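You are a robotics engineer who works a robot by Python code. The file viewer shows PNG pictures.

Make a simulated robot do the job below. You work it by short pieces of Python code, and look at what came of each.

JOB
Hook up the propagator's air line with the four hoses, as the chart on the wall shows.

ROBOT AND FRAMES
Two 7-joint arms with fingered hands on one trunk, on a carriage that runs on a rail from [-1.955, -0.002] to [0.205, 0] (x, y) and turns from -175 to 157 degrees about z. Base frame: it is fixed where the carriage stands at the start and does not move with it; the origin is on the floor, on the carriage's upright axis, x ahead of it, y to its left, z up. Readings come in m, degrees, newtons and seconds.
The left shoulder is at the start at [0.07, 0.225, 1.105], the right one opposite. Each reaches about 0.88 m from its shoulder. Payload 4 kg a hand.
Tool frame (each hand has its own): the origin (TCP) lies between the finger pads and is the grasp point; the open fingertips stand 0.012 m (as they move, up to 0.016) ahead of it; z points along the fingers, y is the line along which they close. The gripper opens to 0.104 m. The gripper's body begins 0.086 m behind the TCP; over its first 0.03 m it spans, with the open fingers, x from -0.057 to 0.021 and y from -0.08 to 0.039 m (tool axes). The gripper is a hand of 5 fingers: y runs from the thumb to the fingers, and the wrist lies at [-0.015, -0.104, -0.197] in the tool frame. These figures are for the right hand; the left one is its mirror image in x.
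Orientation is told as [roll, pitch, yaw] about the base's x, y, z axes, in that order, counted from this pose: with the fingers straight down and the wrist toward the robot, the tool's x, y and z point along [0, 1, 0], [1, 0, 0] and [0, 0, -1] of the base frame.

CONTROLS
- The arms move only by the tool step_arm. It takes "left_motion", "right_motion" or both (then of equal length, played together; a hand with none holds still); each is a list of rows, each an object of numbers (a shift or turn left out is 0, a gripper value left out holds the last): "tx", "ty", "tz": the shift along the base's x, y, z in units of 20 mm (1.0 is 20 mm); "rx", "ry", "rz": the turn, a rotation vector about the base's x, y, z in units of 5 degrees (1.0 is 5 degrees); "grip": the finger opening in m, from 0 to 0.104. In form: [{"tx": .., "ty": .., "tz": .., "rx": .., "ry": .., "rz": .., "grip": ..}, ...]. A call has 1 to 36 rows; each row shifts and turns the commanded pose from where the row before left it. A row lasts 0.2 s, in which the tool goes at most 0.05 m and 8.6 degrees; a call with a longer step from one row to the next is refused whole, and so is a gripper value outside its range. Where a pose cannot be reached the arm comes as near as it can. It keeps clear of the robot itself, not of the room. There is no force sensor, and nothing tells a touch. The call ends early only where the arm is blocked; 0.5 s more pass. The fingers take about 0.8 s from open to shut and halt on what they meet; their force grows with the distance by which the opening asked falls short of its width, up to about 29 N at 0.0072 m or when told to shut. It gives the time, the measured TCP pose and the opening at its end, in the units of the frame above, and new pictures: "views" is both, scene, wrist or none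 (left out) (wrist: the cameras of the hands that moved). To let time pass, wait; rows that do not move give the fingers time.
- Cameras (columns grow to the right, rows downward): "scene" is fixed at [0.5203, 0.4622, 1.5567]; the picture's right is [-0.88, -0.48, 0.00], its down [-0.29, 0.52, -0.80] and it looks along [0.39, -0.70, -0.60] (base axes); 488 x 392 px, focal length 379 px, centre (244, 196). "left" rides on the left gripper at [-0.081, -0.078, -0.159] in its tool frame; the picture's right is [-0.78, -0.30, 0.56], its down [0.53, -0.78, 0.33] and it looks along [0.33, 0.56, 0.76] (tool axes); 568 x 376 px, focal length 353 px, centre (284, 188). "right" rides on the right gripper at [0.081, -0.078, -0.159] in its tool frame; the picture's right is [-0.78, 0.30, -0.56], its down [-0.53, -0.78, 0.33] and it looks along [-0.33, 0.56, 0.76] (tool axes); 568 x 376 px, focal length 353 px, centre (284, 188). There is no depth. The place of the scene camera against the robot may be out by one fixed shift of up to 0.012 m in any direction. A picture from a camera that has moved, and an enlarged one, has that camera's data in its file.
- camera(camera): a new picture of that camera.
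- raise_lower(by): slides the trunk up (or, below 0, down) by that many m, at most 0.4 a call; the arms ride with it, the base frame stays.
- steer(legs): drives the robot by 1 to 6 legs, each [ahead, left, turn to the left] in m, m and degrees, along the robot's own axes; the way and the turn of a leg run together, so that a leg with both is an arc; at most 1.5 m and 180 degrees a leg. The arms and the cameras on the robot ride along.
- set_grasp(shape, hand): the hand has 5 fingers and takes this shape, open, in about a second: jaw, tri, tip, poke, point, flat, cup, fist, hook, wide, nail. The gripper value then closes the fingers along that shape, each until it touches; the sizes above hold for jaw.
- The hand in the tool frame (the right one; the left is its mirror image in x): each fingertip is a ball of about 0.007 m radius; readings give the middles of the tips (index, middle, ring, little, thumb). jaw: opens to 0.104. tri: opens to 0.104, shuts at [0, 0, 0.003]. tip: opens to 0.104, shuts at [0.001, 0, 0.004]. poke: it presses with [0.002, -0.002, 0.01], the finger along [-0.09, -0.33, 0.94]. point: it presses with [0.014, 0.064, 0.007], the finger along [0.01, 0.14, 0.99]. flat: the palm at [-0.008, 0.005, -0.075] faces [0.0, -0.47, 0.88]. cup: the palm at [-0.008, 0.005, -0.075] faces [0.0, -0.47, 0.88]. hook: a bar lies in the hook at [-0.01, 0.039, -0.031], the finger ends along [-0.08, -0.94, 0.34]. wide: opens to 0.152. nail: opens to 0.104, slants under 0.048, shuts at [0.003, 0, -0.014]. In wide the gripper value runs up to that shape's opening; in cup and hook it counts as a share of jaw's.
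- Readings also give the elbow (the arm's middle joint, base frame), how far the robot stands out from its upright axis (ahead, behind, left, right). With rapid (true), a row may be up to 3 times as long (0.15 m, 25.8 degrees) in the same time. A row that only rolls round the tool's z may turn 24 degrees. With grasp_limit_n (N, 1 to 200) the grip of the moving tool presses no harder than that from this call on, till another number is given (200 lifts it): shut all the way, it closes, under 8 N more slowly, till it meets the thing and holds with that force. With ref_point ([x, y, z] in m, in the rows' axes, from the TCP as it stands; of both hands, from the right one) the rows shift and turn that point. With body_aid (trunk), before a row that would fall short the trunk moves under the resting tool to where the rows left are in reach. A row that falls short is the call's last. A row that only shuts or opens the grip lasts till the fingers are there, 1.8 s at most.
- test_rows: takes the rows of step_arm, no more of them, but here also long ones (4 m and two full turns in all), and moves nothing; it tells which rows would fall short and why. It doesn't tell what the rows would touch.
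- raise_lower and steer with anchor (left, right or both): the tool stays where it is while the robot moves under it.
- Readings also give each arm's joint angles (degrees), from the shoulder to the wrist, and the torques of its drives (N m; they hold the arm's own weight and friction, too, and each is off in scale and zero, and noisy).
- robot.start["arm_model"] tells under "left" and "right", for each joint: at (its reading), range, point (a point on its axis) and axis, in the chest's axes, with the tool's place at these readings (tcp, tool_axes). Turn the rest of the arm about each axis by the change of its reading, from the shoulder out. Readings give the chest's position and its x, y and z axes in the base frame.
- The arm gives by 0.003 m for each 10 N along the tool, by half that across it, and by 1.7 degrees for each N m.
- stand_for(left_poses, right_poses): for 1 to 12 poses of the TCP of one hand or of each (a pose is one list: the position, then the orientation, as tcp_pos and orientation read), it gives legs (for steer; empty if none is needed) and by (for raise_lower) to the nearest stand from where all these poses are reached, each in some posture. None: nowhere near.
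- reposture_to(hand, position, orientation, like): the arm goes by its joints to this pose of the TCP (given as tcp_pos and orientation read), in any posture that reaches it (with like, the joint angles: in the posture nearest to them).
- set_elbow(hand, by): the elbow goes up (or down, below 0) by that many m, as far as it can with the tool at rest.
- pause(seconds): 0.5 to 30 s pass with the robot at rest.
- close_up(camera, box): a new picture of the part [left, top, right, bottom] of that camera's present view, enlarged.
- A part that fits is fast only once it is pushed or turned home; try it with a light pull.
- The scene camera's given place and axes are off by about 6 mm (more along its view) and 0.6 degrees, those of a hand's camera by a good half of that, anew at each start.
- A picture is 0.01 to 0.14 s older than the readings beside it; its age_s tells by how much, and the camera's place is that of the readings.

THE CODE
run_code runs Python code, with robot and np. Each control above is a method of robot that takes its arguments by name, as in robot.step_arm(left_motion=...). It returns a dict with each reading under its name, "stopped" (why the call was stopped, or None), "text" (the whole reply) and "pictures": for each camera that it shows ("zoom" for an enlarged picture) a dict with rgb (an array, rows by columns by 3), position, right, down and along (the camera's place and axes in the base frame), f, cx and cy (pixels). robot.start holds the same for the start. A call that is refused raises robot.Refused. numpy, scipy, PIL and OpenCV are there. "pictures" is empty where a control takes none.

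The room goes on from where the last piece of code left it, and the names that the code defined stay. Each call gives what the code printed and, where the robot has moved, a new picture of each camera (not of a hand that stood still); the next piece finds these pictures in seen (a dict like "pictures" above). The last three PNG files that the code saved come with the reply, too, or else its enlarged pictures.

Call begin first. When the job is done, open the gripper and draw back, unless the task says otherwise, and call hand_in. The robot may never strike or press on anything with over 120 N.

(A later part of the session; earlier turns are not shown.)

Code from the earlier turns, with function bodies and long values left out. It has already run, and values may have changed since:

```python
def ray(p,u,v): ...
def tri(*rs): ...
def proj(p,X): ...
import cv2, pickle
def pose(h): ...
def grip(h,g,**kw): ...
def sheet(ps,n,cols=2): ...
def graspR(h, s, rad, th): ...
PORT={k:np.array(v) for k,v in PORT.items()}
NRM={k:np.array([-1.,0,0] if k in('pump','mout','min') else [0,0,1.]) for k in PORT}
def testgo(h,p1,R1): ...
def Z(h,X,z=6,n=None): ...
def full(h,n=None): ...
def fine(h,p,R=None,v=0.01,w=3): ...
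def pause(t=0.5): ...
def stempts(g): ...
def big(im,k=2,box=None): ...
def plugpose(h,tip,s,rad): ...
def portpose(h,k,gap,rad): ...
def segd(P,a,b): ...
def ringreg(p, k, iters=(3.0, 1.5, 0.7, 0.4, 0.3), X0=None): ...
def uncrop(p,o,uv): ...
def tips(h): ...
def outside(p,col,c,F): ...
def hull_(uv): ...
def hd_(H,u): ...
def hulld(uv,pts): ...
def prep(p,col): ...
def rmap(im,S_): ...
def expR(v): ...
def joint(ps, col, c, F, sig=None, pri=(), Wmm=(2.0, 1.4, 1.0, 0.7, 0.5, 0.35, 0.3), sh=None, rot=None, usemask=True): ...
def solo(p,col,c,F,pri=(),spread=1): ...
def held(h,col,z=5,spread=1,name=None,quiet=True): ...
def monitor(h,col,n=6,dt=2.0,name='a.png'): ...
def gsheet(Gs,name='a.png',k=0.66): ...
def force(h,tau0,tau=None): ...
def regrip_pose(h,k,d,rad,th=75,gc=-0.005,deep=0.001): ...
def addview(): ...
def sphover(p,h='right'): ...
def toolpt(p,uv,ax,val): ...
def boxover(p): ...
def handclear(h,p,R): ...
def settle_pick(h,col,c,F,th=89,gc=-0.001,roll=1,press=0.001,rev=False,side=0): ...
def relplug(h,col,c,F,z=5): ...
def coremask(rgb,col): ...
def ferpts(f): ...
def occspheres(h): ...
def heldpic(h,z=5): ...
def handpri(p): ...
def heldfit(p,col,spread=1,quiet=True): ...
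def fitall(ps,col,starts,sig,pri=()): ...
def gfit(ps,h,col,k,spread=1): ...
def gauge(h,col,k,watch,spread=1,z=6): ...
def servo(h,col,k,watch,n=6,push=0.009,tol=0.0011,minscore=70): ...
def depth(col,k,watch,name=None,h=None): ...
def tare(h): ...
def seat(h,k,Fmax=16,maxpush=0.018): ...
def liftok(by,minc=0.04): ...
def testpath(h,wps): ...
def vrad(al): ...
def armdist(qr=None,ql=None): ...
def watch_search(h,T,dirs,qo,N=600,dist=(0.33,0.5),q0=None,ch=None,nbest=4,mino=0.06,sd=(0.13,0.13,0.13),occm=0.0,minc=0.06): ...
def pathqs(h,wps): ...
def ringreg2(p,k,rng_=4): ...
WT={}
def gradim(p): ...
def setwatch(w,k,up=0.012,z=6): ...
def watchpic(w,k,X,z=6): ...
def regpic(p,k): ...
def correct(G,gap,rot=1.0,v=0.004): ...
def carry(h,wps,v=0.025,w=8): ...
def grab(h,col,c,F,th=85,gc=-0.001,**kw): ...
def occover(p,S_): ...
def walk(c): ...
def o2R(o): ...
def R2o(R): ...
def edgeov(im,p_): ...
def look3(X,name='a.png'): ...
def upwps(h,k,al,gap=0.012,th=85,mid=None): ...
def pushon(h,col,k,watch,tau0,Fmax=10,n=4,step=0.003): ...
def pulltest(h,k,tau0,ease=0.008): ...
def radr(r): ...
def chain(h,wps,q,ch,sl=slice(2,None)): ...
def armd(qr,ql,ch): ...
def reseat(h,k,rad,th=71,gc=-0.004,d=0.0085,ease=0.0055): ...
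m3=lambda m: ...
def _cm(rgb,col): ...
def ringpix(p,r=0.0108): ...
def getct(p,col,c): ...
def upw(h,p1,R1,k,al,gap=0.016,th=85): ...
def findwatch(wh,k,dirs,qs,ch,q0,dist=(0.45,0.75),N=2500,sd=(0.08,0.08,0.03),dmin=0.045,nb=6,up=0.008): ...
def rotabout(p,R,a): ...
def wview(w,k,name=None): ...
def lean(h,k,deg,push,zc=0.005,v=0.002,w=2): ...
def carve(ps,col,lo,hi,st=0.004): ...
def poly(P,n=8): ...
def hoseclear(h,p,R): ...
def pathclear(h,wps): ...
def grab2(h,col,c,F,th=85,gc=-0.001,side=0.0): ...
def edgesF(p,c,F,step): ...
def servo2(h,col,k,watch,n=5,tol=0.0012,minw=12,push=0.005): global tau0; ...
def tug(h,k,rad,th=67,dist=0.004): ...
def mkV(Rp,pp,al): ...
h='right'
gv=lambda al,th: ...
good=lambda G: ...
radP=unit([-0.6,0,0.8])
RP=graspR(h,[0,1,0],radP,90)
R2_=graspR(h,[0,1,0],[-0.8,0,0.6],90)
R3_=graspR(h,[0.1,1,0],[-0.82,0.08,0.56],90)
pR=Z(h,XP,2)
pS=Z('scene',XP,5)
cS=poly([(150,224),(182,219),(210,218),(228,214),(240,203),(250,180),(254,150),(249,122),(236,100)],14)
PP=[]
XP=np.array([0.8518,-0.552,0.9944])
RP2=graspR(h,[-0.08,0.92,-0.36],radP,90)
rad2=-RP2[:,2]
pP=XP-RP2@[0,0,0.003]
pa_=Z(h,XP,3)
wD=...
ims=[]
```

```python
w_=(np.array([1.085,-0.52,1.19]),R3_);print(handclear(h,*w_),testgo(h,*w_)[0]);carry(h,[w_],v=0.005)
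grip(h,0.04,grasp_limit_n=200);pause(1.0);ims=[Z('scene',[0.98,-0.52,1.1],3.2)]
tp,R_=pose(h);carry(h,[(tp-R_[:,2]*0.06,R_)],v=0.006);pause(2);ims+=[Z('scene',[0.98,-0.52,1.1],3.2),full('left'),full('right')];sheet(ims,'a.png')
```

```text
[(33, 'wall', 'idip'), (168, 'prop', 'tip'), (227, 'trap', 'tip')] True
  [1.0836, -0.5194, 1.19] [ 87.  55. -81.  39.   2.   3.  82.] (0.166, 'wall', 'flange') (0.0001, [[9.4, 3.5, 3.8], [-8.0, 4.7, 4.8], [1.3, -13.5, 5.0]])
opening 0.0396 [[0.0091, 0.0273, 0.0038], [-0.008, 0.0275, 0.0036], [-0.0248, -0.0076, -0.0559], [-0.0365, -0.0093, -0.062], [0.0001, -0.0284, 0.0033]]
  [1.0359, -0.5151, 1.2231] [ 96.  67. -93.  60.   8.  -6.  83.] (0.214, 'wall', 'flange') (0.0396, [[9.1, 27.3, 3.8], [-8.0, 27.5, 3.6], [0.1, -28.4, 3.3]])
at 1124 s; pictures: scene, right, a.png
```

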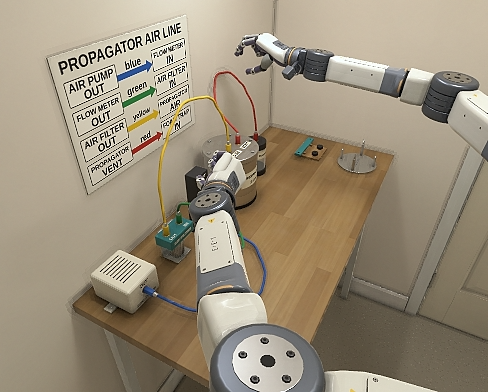

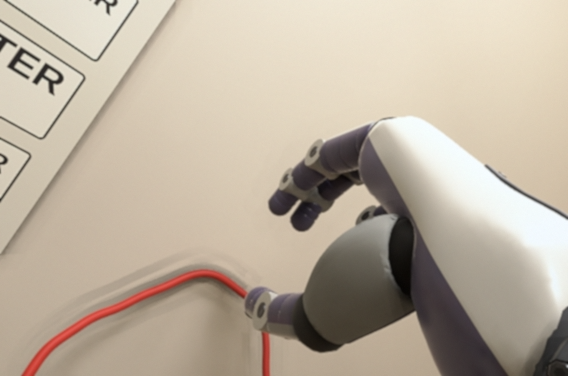

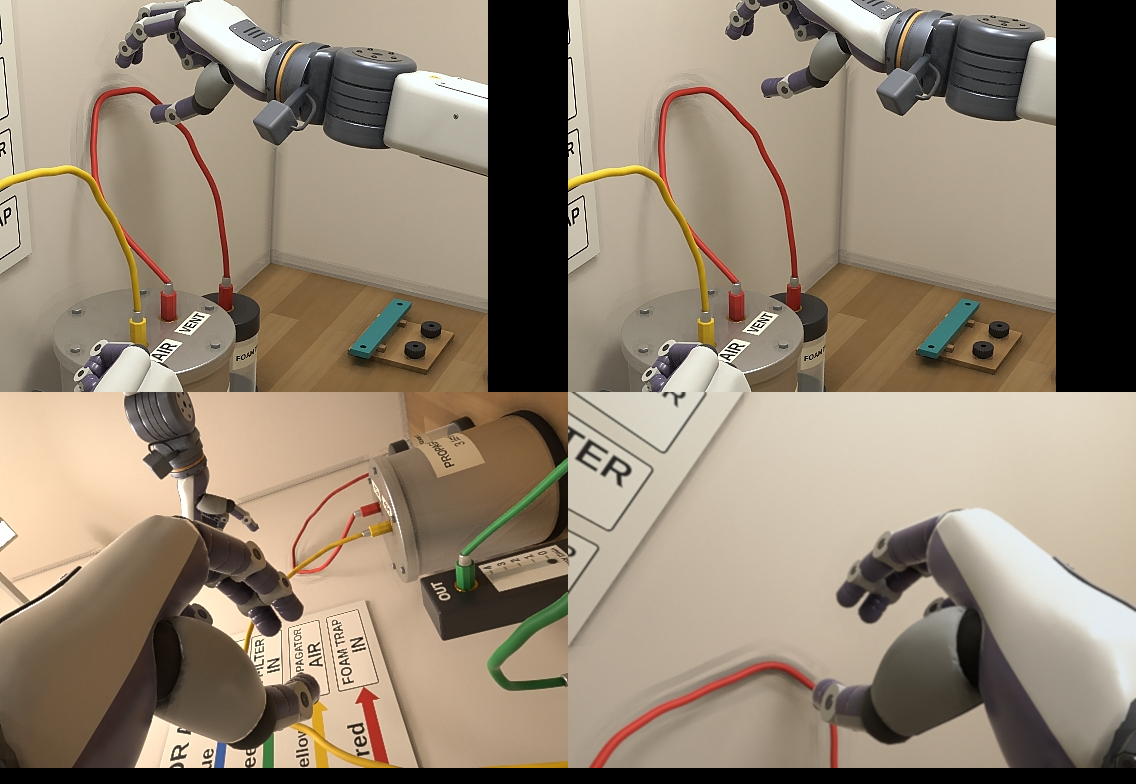

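```python
tp,R_=pose(h);wps=[(tp+[-0.12,0,0.0],R_),(np.array([0.74,-0.44,1.12]),R_)];print(testpath(h,wps));carry(h,wps,v=0.025)
pv=wview('left','vent')
tp,R_=pose('left');wl=[(tp+[-0.10,0.10,0.02],R_),(tp+[-0.2,0.22,0.02],R_)];print(testpath('left',wl),[armdist(ql=q) for q in pathqs('left',wl)[::4]]);carry('left',wl,v=0.025)
ims=[]
for k_ in['pump','min','mout','fin','fout','air','vent','trap']:
    p_=Z('scene',PORT[k_]+NRM[k_]*0.012,6);u_=proj(p_,PORT[k_]+NRM[k_]*0.012).astype(int);x0=int(np.clip(u_[0]-110,0,268));y0=int(np.clip(u_[1]-90,0,212))
    im=big(np.asarray(p_['rgb']).astype(np.uint8),2,(x0,y0,x0+220,y0+180)).copy();cv2.putText(im,k_,(5,25),0,0.9,(255,0,255),2);ims.append(im)
sheet(ims,'a.png',4);sheet([pv,full('left'),full('right')],'b.png')
```

```text
reach True 
    [ 98.1  89.1 -92.1  91.1  11.1 -16.2  78. ] 0.0029 53 (0.123, 'wall', 'ipip')
    [  93.4  115.5 -106.1  130.3  -29.6  -31.8  111.7] 0.0028 14 (0.206, 'prop', 'tip')
(True, 0.123)
  [0.9147, -0.5142, 1.2253] [ 97.  89. -91.  91.  12. -16.  78.] (0.286, 'prop', 'flange') (0.0396, [[9.1, 27.3, 3.8], [-8.0, 27.5, 3.6], [0.4, -28.9, 2.4]])
  [0.7406, -0.4409, 1.1169] [ 106.  117. -115.  130.  -24.  -29.  102.] (0.28, 'table', 'wrist') (0.0396, [[9.1, 27.3, 3.8], [-8.0, 27.5, 3.6], [0.4, -28.9, 2.4]])
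reach True 
    [ 93.1  31.3 -98.6 102.3  17.3  -1.2   2.8] 0.0028 35 (0.218, 'filter', 'tip')
    [  97.8   58.4 -104.6  124.5   13.     4.1    4.1] 0.0028 20 (0.24, 'table', 'cam')
(True, 0.218) [0.308, 0.31, 0.31, 0.31]
  [0.8033, -0.0136, 1.1283] [ 93.  32. -98. 103.  18.  -2.   2.] (0.243, 'table', 'cam') (0.0304, [[-8.2, 22.5, 3.7], [7.9, 21.1, 4.4], [0.6, -22.1, 2.4]])
  [0.7032, 0.1072, 1.1261] [  98.   59. -104.  124.   15.    4.    1.] (0.259, 'table', 'cam') (0.0304, [[-8.2, 22.5, 3.7], [7.9, 21.1, 4.4], [0.6, -22.1, 2.4]])
at 1132 s; pictures: scene, right, left, a.png, b.png
```

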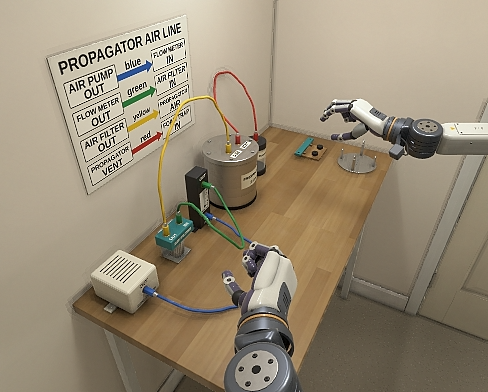

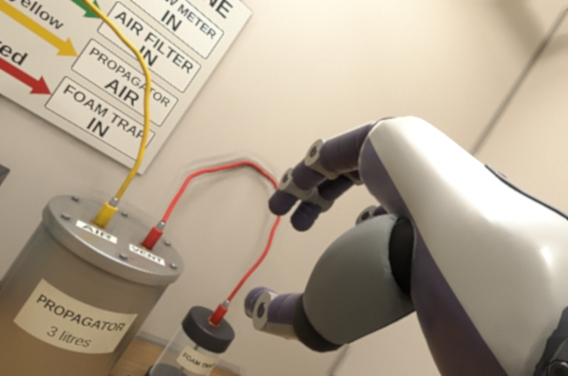

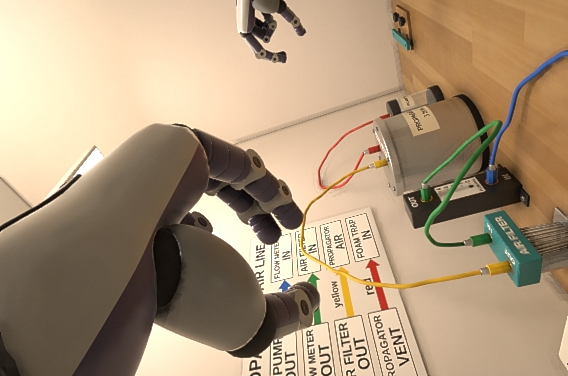

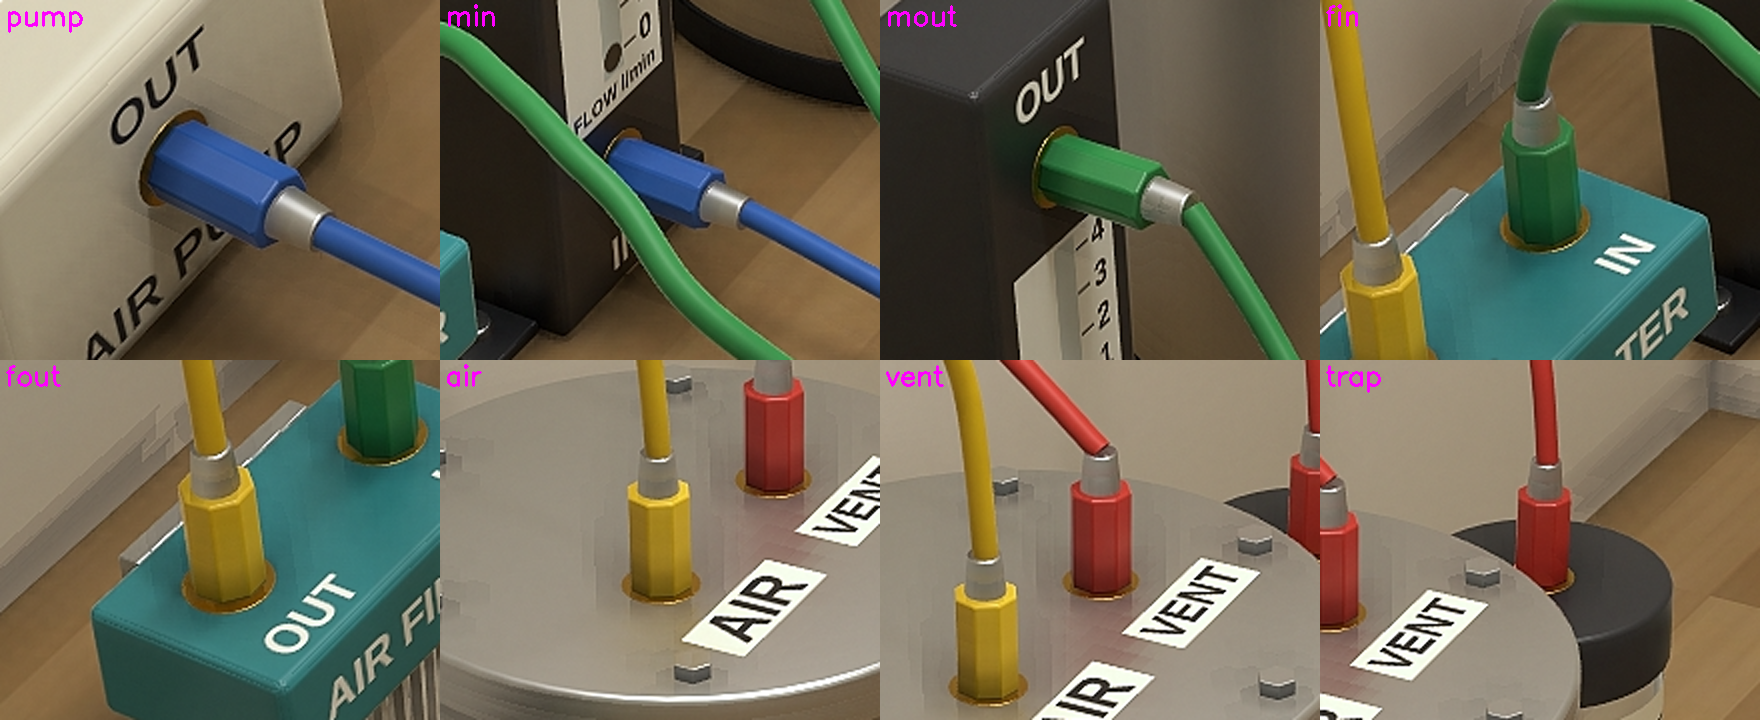

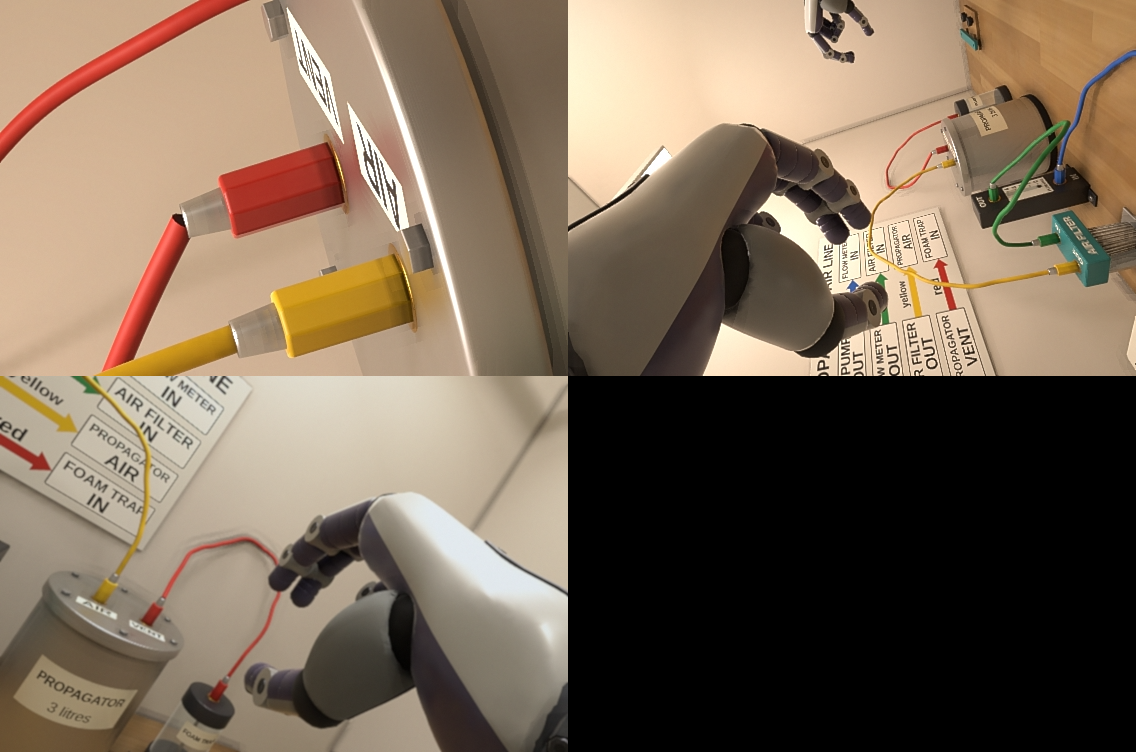

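```python
grip('left',0.08,grasp_limit_n=200);grip('right',0.08,grasp_limit_n=200);pause(15)
WT.clear();cols=dict(pump='b',min='b',mout='g',fin='g',fout='y',air='y',vent='r',trap='r');ims=[]
for k_,c_ in cols.items():
    depth(c_,k_,['scene'],None)
for c_,k_ in[('left','min'),('left','mout'),('left','fin'),('left','fout'),('right','air'),('right','vent'),('right','trap')]:
    ims.append(Z(c_,PORT[k_]+NRM[k_]*0.012,6))
ims.append(Z('scene',[0.85,-0.8,0.85],3))
sheet([cv2.resize(np.asarray(p_['rgb']).astype(np.uint8),None,fx=0.75,fy=0.75,interpolation=cv2.INTER_AREA) for p_ in ims],'a.png',4)
print(hoseclear('left',*pose('left')),handclear('left',*pose('left')),handclear('right',*pose('right')))
```

```text
opening 0.0792 [[-0.0092, 0.0465, 0.0037], [0.0083, 0.0469, 0.0039], [0.0245, -0.0066, -0.056], [0.0367, -0.0072, -0.0619], [0.0002, -0.049, 0.0029]]
opening 0.0806 [[0.0094, 0.0467, 0.0036], [-0.0088, 0.0457, 0.0039], [-0.0248, -0.0068, -0.0548], [-0.0365, -0.0093, -0.062], [-0.0002, -0.0478, 0.0031]]
pump depth mm 13.0 tilt [-0.  -0.1 -0.2] [51.8] [13.0, 13.5, 13.0] [(1, 1)]
min depth mm 13.4 tilt [-0.  -0.4 -0.4] [23.6] [13.4, 13.4, 13.5] [(1, 1)]
mout depth mm 13.4 tilt [0.  0.1 0.1] [36.6] [13.4, 11.1, 13.9] [(1, 1)]
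fin depth mm 13.5 tilt [-0.5  0.6  0. ] [21.2] [13.5, 13.4, 13.6] [(1, 1)]
fout depth mm 11.6 tilt [-0.4  0.5  0. ] [13.9] [11.6, 11.6, 11.8] [(1, 1)]
air depth mm 13.0 tilt [ 0.1 -0.2  0. ] [33.0] [13.0, 11.0, 13.1] [(1, 1)]
vent depth mm 12.8 tilt [-0.  -0.1  0. ] [32.6] [12.8, 12.8, 12.6] [(1, 1)]
trap depth mm 11.3 tilt [-0.3  0.5  0. ] [14.2] [12.5, 12.5, 11.7] [(1, 1)]
(292, 'g', 'idip') [(260, 'table', 'cam'), (356, 'pump', 'tip'), (391, 'filter', 'idip')] [(231, 'prop', 'idip'), (273, 'table', 'tip'), (328, 'trap', 'mdip')]
at 1149 s; pictures: scene, right, left, a.png
```

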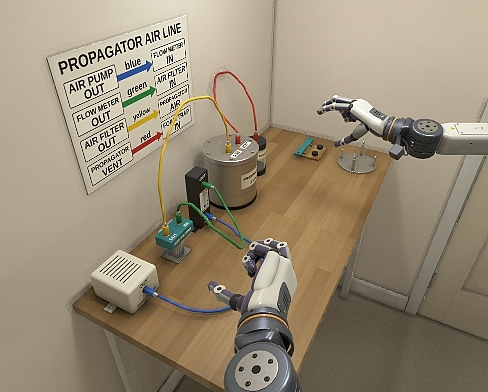

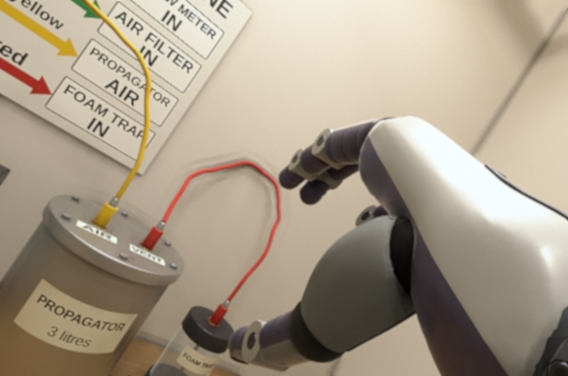

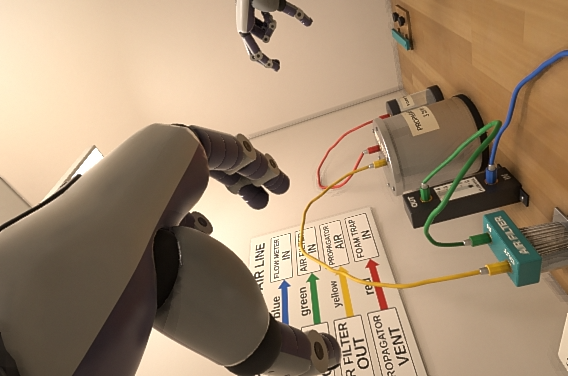

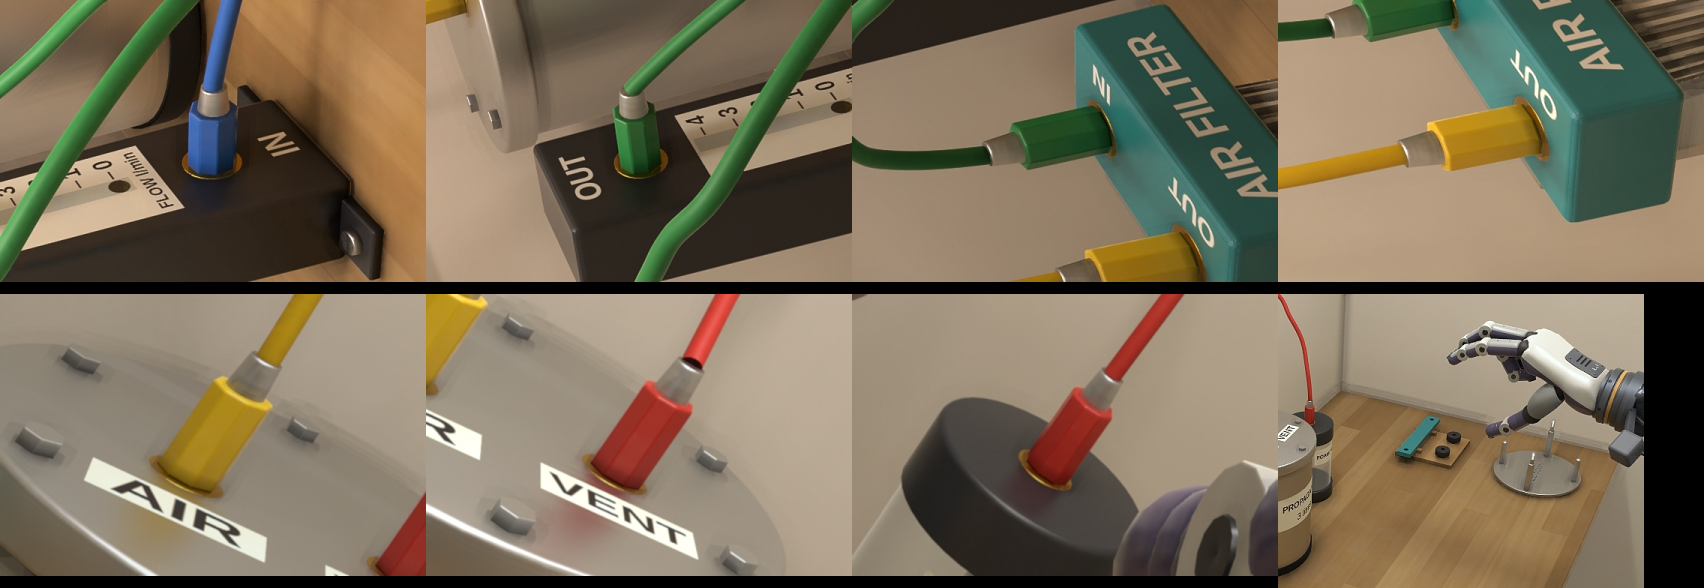

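```python
from PIL import Image
r = robot.camera(camera="scene")
Image.fromarray(r["pictures"]["scene"]["rgb"].astype("uint8")).resize((976,784), Image.LANCZOS).save("final_scene.png")
print(r["text"][:1500])
```

```text
taken
at 1149 s; pictures: final_scene.png
```

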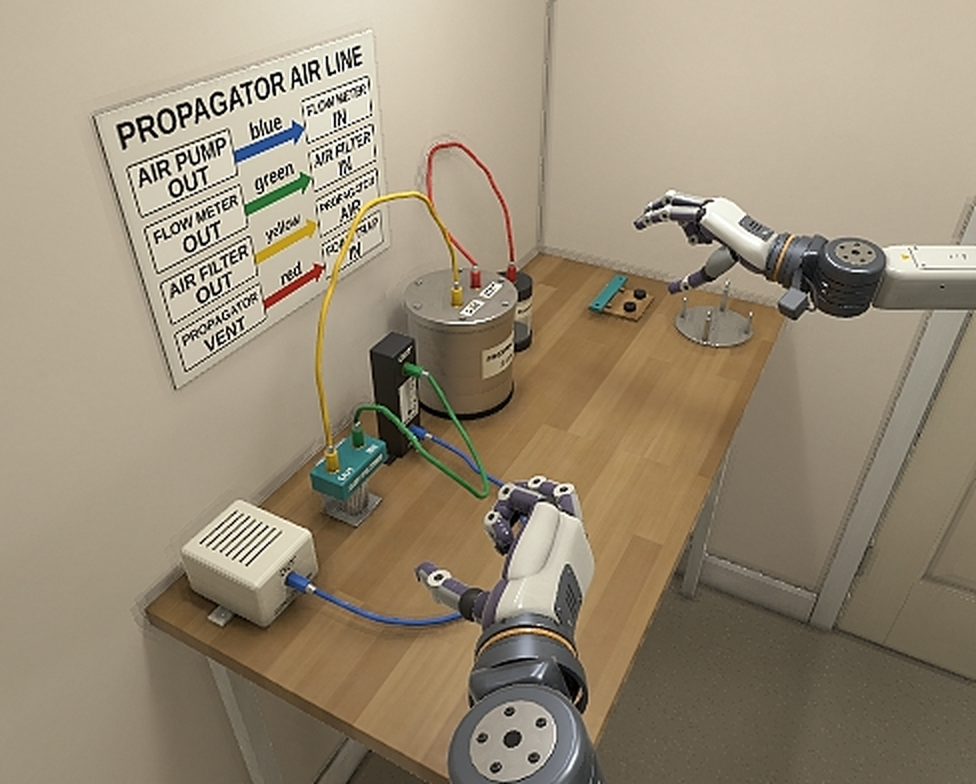

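Request:
hand_in()

```text
Handed in.
```

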